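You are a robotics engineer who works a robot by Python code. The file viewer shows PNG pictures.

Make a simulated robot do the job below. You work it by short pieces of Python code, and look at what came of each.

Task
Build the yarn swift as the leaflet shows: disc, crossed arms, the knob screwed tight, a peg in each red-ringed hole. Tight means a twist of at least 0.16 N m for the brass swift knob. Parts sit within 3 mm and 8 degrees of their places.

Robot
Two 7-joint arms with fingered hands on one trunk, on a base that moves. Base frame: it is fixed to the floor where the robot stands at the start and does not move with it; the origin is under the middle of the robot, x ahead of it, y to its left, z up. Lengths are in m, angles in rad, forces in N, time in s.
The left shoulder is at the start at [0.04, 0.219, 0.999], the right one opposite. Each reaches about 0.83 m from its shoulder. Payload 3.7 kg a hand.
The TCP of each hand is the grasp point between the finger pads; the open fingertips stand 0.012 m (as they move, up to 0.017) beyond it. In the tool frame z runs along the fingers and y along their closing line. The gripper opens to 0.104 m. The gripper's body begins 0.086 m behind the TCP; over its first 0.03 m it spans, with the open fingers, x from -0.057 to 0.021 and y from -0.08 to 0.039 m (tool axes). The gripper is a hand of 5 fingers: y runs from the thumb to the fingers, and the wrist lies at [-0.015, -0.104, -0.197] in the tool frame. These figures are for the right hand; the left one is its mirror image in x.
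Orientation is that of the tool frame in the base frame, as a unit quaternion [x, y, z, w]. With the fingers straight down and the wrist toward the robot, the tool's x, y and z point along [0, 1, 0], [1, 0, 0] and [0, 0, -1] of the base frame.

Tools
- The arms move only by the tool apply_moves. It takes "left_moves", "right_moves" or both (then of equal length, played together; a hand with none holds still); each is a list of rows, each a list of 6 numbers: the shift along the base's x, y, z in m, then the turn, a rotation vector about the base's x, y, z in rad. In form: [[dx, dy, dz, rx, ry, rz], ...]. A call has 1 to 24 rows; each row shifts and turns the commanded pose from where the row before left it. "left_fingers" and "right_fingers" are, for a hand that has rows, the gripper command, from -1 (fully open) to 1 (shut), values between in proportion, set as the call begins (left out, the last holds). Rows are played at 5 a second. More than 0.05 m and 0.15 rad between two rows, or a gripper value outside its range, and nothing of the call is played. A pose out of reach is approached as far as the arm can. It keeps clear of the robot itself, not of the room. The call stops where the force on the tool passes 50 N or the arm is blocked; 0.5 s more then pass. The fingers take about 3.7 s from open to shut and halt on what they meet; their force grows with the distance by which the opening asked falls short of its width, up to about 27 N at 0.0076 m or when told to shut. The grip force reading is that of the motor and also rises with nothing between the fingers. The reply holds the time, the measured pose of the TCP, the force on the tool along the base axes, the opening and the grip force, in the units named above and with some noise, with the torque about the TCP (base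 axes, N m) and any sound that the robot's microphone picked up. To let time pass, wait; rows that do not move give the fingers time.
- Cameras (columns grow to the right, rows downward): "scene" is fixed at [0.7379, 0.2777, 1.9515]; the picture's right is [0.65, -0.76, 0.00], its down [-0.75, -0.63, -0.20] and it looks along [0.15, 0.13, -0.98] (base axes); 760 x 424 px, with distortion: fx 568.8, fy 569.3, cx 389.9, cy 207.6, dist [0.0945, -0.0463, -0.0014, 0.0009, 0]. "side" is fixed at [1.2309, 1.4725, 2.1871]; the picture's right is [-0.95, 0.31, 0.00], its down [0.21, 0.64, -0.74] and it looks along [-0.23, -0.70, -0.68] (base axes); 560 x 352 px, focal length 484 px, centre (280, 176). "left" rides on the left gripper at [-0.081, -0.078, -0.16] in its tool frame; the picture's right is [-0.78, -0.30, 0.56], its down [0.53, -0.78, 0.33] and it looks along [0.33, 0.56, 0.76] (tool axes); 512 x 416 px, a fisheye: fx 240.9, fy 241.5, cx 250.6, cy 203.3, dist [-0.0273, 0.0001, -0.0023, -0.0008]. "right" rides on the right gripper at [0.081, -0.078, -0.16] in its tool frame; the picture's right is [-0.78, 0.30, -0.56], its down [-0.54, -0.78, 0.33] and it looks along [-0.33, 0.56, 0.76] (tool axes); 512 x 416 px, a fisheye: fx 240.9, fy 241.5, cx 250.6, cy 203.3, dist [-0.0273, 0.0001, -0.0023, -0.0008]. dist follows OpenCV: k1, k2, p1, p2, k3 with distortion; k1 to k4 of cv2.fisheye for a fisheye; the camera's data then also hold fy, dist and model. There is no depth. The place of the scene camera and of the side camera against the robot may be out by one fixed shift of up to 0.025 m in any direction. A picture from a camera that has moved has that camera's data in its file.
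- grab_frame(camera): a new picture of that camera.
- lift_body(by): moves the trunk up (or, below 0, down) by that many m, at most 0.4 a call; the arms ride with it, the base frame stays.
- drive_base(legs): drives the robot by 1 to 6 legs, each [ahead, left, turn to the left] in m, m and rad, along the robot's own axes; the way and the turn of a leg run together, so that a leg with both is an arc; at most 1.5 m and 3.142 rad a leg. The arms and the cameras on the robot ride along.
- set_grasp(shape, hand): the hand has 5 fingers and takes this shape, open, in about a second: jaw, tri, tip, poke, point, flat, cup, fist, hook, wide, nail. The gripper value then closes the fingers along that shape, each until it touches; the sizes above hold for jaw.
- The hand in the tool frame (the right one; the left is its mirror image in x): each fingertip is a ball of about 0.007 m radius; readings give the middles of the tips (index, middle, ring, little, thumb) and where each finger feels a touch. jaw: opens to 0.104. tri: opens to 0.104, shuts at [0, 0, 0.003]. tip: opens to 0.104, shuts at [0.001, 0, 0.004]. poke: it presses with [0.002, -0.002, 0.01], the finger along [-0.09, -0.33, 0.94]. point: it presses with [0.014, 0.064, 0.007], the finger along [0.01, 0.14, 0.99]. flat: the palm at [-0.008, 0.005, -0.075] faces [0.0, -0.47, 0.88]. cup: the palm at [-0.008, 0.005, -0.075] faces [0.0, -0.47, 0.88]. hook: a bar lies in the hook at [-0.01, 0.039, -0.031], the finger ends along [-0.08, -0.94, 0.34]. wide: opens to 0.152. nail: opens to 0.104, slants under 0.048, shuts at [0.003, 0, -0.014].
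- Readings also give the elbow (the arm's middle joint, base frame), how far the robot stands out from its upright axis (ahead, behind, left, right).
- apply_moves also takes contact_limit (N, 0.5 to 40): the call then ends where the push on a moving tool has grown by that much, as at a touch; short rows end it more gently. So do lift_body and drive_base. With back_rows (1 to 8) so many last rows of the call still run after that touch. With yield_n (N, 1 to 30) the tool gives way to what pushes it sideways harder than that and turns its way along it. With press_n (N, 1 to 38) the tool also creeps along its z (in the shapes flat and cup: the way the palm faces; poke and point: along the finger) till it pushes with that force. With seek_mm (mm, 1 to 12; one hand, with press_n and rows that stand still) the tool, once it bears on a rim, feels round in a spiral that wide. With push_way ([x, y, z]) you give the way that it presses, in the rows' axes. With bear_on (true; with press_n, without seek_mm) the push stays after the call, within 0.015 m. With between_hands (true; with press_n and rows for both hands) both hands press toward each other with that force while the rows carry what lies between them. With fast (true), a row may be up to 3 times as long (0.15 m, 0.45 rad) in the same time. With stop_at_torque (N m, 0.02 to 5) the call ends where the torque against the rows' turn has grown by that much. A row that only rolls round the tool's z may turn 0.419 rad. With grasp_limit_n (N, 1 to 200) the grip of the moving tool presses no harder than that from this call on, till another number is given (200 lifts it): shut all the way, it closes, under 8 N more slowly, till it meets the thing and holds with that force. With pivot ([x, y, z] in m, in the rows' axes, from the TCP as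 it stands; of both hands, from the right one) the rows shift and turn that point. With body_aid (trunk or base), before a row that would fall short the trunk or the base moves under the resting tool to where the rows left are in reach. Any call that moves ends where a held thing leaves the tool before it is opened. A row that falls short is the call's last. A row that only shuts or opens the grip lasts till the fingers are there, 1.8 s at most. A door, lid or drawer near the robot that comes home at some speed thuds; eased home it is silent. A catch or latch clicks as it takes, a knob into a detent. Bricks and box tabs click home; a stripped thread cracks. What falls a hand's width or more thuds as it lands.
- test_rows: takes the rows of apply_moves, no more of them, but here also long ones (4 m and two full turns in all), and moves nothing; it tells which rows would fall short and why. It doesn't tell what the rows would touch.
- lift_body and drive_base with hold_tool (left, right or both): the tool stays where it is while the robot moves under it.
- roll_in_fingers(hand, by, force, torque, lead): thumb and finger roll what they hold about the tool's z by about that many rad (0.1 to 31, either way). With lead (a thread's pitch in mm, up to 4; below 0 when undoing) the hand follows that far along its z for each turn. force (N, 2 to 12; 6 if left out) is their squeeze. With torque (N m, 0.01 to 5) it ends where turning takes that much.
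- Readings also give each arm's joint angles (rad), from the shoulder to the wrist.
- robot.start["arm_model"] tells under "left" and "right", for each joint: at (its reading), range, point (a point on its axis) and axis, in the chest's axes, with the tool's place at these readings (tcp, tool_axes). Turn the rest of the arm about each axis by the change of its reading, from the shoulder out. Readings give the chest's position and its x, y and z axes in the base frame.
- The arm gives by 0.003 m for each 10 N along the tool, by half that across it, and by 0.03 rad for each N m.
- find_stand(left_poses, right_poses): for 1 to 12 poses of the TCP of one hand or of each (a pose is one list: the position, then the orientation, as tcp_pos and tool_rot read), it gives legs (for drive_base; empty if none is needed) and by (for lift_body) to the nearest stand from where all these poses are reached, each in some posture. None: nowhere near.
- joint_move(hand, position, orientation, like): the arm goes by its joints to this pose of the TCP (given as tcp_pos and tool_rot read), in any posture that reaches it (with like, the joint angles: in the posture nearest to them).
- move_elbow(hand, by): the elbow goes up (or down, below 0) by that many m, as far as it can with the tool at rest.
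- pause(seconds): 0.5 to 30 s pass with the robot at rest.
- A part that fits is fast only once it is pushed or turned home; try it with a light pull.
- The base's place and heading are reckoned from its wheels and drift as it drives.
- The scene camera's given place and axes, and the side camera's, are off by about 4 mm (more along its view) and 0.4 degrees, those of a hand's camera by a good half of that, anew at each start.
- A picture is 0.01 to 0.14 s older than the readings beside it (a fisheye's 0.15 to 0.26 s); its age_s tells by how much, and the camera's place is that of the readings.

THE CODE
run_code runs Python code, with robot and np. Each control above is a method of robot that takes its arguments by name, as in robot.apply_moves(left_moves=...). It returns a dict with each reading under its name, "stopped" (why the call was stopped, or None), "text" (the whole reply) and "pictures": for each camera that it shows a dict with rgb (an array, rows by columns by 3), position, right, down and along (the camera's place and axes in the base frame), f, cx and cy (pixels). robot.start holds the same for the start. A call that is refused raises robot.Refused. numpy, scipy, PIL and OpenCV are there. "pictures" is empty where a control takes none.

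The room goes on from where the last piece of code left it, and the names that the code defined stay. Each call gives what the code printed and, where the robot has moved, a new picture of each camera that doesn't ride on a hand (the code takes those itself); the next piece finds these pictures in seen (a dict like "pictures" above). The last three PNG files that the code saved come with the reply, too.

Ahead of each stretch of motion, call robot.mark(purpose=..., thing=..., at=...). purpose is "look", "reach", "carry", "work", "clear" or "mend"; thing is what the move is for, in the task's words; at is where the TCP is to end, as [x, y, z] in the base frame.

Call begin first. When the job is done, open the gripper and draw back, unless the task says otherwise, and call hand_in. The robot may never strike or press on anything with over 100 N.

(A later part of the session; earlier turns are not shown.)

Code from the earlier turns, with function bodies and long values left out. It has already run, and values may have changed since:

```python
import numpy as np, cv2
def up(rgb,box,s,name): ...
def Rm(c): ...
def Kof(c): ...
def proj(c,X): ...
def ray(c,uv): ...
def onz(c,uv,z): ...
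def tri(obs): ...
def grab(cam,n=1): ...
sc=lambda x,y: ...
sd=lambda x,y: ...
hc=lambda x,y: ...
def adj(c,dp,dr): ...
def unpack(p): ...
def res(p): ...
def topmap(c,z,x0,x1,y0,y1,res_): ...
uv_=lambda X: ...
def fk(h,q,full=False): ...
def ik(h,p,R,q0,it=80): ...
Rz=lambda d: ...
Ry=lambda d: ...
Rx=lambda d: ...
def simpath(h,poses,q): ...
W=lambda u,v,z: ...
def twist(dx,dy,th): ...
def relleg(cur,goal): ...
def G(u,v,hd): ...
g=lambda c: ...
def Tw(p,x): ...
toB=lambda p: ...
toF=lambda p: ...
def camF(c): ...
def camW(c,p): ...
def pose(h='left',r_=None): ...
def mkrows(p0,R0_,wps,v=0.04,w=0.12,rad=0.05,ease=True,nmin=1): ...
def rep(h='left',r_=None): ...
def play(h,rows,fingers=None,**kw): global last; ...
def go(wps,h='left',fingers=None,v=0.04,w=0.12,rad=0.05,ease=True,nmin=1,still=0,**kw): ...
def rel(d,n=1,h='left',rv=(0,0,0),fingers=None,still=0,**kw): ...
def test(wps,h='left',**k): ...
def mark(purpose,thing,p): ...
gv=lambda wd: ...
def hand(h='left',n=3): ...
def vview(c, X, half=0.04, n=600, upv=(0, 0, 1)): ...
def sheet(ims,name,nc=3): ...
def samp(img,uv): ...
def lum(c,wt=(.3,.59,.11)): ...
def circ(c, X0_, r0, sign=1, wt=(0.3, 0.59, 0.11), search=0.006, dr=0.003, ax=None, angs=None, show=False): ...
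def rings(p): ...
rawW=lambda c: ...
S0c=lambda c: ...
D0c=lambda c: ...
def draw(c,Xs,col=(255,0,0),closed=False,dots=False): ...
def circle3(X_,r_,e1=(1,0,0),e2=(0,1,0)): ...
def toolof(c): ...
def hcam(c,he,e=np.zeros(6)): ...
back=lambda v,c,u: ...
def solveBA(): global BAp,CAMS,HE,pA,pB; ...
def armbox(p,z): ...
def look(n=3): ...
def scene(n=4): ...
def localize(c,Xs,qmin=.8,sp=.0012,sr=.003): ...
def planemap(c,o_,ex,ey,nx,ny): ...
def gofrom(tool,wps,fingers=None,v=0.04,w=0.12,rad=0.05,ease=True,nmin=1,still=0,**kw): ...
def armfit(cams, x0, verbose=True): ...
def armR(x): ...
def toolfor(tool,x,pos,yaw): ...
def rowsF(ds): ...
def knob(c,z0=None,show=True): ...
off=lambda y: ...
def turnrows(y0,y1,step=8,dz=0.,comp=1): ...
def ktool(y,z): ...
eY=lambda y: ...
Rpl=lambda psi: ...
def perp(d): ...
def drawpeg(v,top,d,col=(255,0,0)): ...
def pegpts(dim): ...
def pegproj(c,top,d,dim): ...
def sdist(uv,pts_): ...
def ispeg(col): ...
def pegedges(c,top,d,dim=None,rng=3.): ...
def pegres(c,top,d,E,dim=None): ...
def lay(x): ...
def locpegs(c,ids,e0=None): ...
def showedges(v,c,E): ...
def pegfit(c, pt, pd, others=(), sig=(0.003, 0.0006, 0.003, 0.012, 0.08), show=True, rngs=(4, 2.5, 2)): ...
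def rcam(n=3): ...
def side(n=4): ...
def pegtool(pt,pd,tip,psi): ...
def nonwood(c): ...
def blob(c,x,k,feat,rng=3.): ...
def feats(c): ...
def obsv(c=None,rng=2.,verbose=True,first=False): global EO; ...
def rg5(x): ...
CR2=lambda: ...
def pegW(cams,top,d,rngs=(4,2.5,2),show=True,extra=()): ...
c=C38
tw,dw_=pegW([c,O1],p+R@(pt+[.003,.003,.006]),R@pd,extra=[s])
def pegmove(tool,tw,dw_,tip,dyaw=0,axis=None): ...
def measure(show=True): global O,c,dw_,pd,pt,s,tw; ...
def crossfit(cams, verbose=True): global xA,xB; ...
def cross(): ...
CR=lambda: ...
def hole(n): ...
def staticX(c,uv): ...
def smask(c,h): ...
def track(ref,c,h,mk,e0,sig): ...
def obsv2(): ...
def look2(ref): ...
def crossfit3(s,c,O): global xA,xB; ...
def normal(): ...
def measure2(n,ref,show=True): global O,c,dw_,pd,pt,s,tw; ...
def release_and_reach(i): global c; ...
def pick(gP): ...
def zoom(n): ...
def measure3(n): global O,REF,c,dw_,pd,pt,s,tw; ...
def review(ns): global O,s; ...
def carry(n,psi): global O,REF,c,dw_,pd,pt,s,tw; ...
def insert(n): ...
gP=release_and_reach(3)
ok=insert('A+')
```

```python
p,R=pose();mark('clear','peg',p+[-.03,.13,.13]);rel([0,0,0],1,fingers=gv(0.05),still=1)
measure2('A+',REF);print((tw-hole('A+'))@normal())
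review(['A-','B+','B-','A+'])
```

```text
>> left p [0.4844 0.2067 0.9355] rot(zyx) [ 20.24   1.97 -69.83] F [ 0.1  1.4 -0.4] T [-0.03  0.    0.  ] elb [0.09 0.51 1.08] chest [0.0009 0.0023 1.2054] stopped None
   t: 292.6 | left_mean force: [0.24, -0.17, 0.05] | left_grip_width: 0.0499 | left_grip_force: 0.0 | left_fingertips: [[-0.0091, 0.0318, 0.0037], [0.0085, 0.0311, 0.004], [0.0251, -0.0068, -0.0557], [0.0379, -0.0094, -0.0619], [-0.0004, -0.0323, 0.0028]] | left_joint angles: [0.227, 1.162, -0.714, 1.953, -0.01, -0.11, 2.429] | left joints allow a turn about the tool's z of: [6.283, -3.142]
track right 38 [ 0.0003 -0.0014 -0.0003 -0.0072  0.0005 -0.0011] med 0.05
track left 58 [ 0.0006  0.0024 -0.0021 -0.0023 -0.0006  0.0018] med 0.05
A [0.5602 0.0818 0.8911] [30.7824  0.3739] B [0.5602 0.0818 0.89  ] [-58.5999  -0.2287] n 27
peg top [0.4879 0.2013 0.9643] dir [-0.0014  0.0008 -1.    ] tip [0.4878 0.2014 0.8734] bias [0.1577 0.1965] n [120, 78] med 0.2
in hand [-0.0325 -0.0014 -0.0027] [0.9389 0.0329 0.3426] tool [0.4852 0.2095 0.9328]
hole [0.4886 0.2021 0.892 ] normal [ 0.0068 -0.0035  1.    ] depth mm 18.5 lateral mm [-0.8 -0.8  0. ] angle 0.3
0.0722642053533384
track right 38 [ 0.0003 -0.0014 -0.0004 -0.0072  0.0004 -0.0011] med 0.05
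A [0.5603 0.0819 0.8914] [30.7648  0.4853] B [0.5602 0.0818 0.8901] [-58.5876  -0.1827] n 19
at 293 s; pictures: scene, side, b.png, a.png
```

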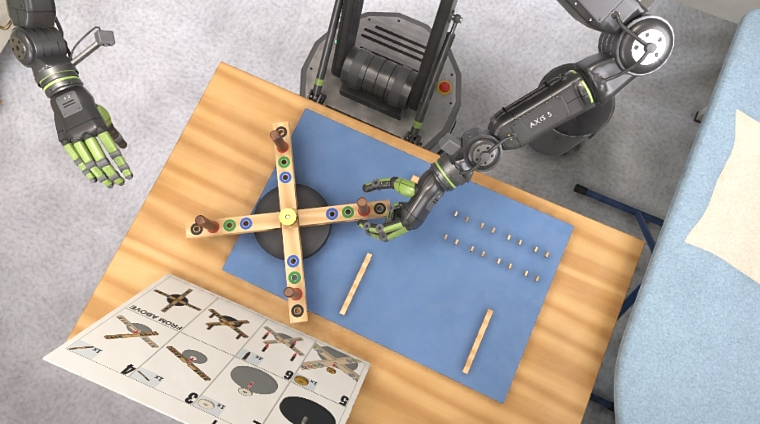

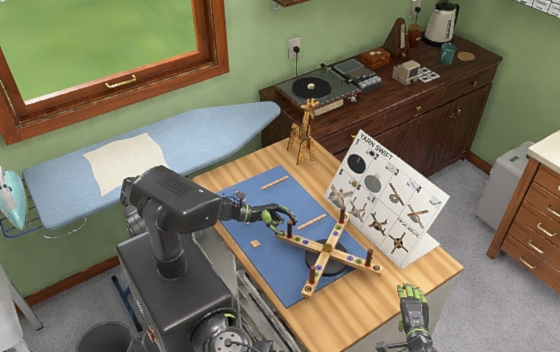

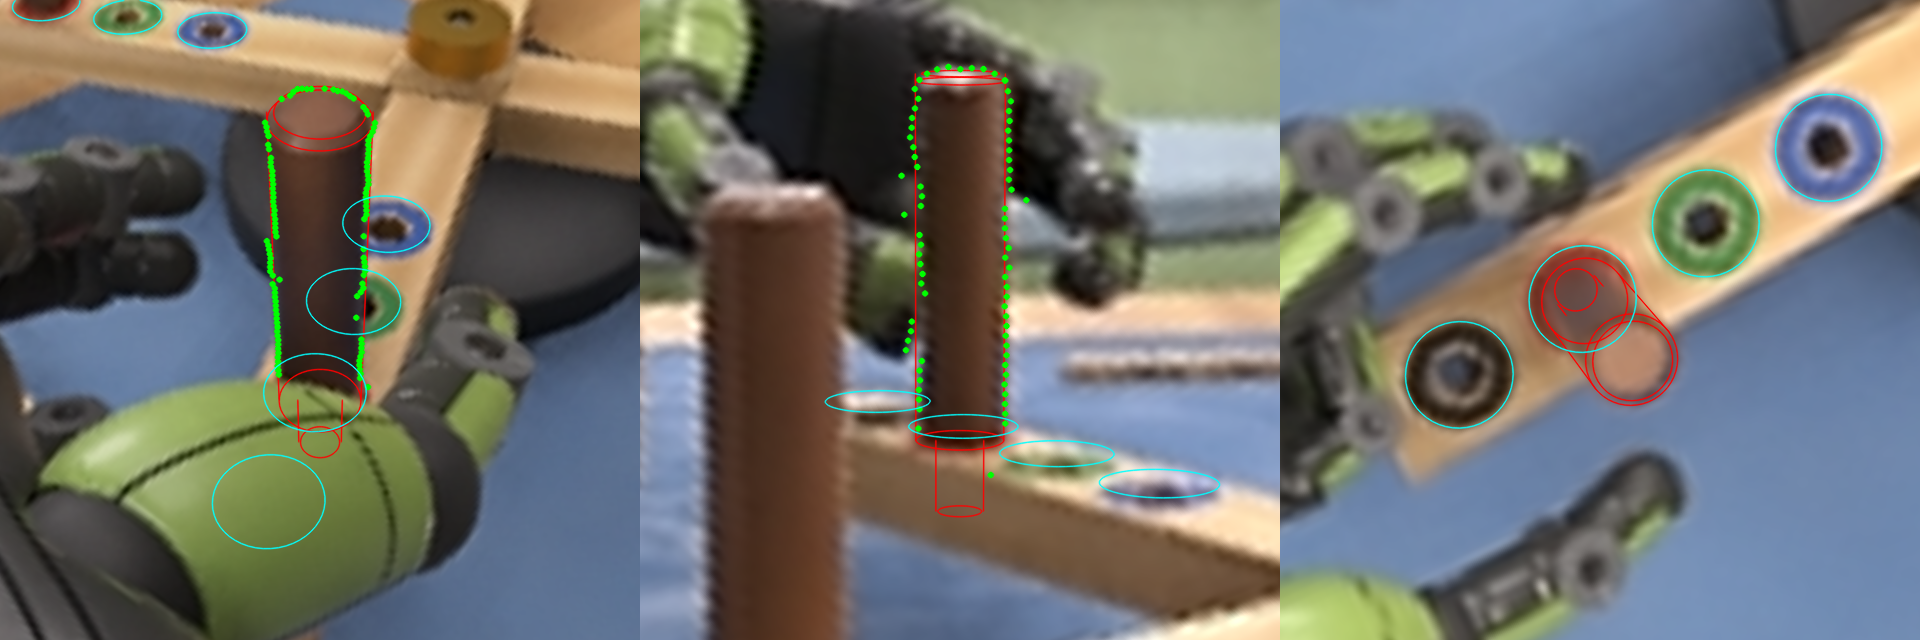

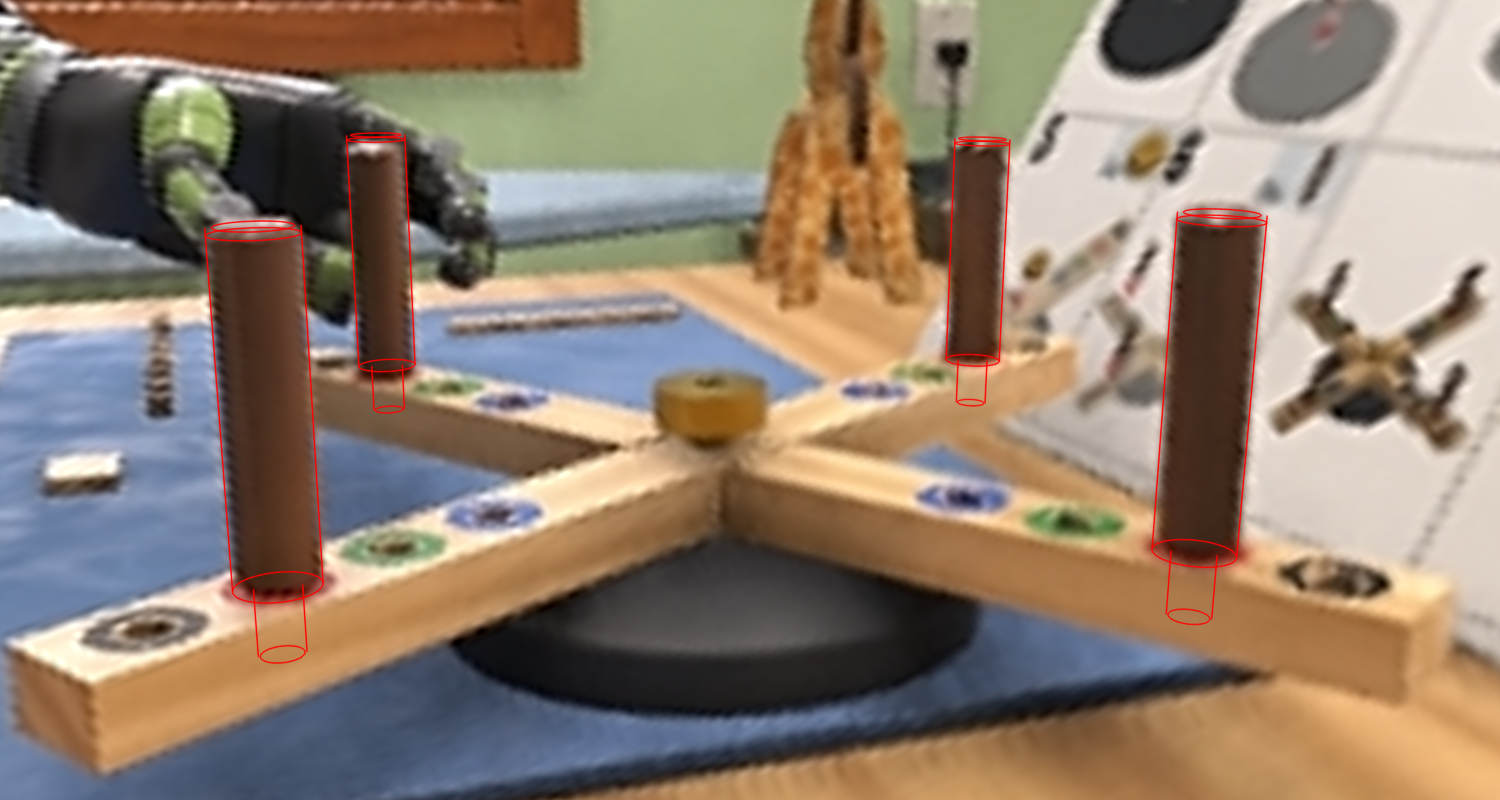

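```python
p,R=pose(); bk=-R[:,2].copy(); bk[2]=0; bk/=np.linalg.norm(bk)
print(p,bk,R)
wps=[(p+.04*bk+np.array([0,0,.04]),R),(p+np.array([-.03,.16,.14]),R)]
print(test(wps,'left'))
for n in ['A-','B+','B-','A+']: print(n,hole(n))
pr,Rr=pose('right'); print(pr,Rr)
import inspect
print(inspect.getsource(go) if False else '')
```

```text
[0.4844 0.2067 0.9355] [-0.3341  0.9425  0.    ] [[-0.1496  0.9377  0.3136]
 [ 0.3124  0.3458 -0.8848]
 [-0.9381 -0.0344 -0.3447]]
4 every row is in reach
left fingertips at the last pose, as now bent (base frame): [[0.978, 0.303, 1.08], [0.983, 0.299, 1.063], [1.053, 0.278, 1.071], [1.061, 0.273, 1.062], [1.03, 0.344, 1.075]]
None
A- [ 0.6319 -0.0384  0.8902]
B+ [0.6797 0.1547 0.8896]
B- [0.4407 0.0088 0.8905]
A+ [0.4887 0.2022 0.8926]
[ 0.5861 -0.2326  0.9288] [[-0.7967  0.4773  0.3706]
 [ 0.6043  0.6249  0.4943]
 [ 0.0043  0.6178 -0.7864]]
at 293 s; pictures: scene, side
```

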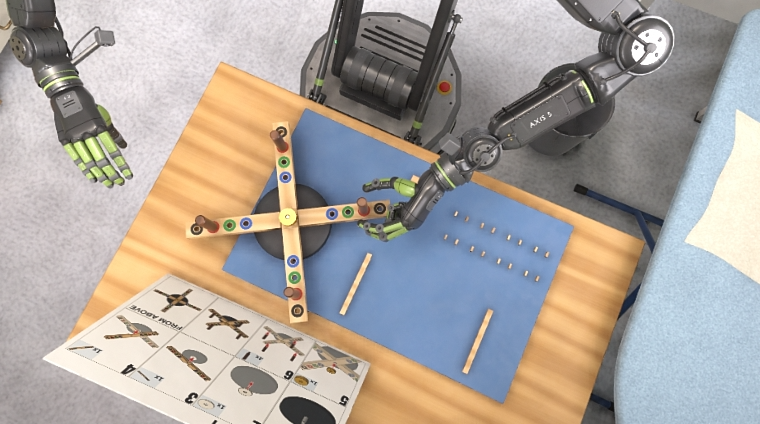

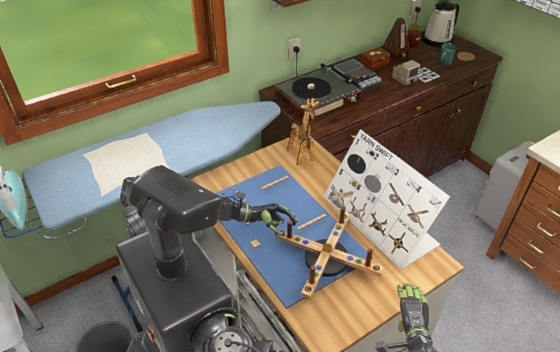

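```python
mark('clear','peg',p+np.array([-.03,.16,.14]))
r=go(wps,fingers=-1)
print(pose()[0])
try:
    review(['A-','B+','B-','A+'])
except Exception as e:
    print('ERR',e)
```

```text
>> left p [0.4569 0.3662 1.0735] rot(zyx) [ 19.97   2.08 -69.5 ] F [-0.9 -0.2  0.5] T [-0.02  0.02 -0.02] elb [0.06 0.52 1.31] chest [0.0007 0.0028 1.2056] stopped None
   t: 295.4 | left_grip_width: 0.0977 | left_grip_force: 0.0 | left_fingertips: [[-0.0088, 0.054, 0.0042], [0.0076, 0.059, 0.0033], [0.0251, -0.0068, -0.0557], [0.0379, -0.0094, -0.0619], [0.0002, -0.0599, 0.0021]] | left_joint angles: [-0.003, 1.929, -0.588, 1.885, 0.859, 0.504, 2.112] | left joints allow a turn about the tool's z of: [2.269, -0.698]
[0.4569 0.3662 1.0735]
track right 37 [ 0.0007 -0.0013 -0.0003 -0.0071  0.0003 -0.0005] med 0.06
A [0.5603 0.0819 0.8915] [30.7544  0.4858] B [0.5602 0.0818 0.8901] [-58.5839  -0.1749] n 18
at 297 s; pictures: scene, side, a.png
```

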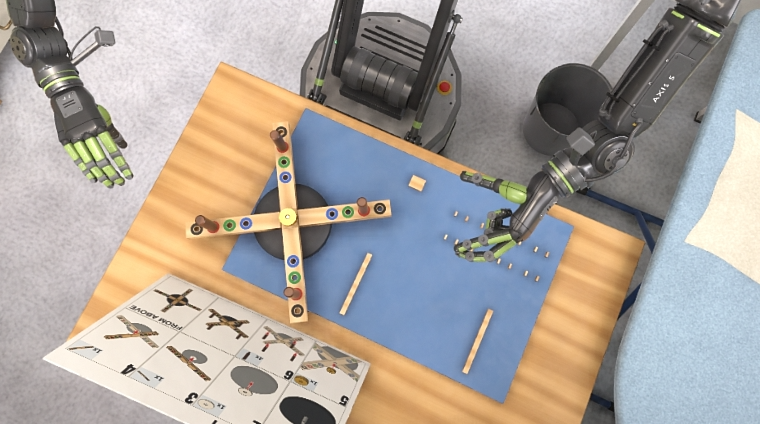

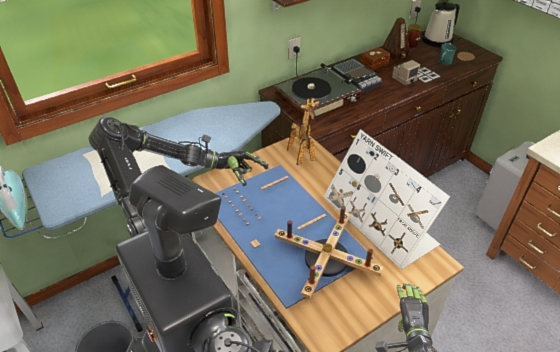

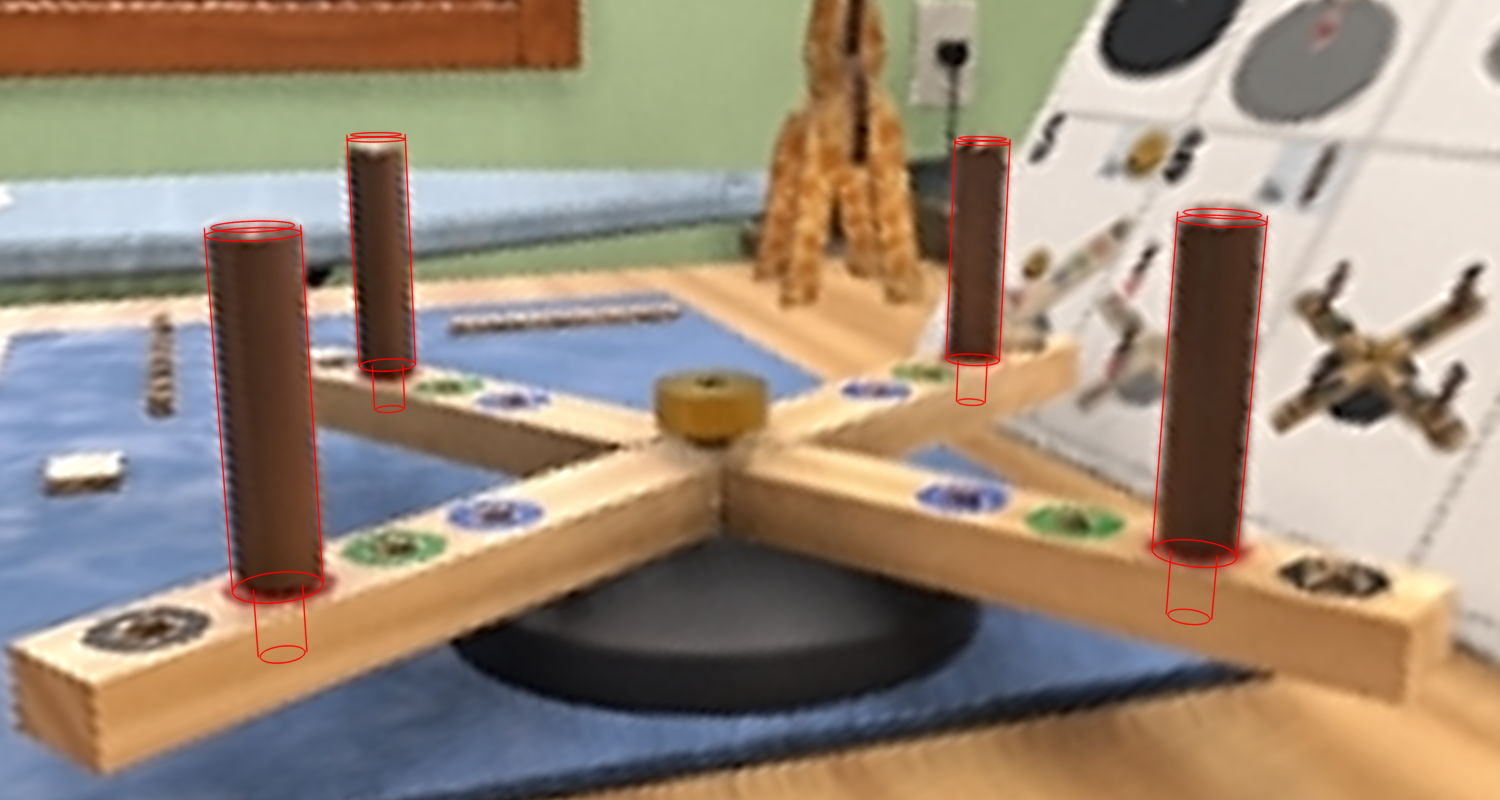

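```python
pr,Rr=pose('right')
tg=pr+np.array([-.06,-.05,.11])
test([(tg,Rr)],'right')
mark('clear','yarn swift',tg)
r=go([(tg,Rr)],h='right')
```

```text
3 every row is in reach
right fingertips at the last pose, as now bent (base frame): [[0.696, 0.851, 1.071], [0.679, 0.854, 1.071], [0.663, 0.861, 1.074], [0.653, 0.877, 1.088], [0.715, 0.942, 1.0]]
>> right p [ 0.5257 -0.282   1.0376] rot(zyx) [ 52.79 -38.01   0.24] F [-0.5 -0.2  0.1] T [-0.01 -0.01 -0.01] elb [ 0.15 -0.51  1.25] chest [0.0004 0.0004 1.2055] stopped None
   t: 300.3 | right_grip_width: 0.1039 | right_grip_force: 0.1 | right_fingertips: [[0.0055, 0.0581, 0.0029], [-0.0111, 0.058, 0.0045], [-0.0274, 0.0584, 0.0001], [-0.043, 0.056, -0.019], [0.0008, -0.0593, 0.0021]] | right_joint angles: [2.089, 1.204, -2.505, 1.623, -2.789, -0.621, -1.976] | right joints allow a turn about the tool's z of: [6.283, -0.524]
at 300 s; pictures: scene, side
```

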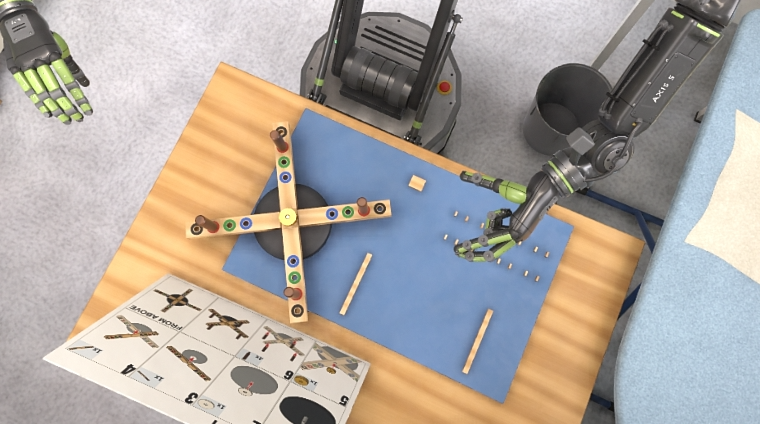

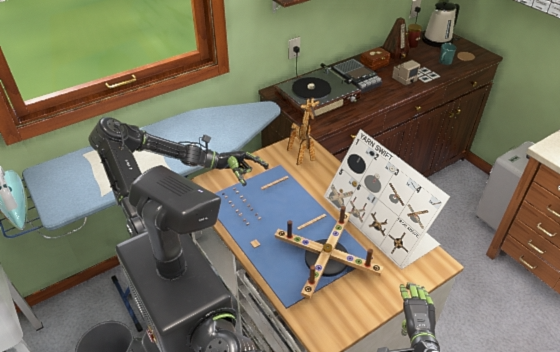

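Request:
hand_in()

```text
Handed in.
```

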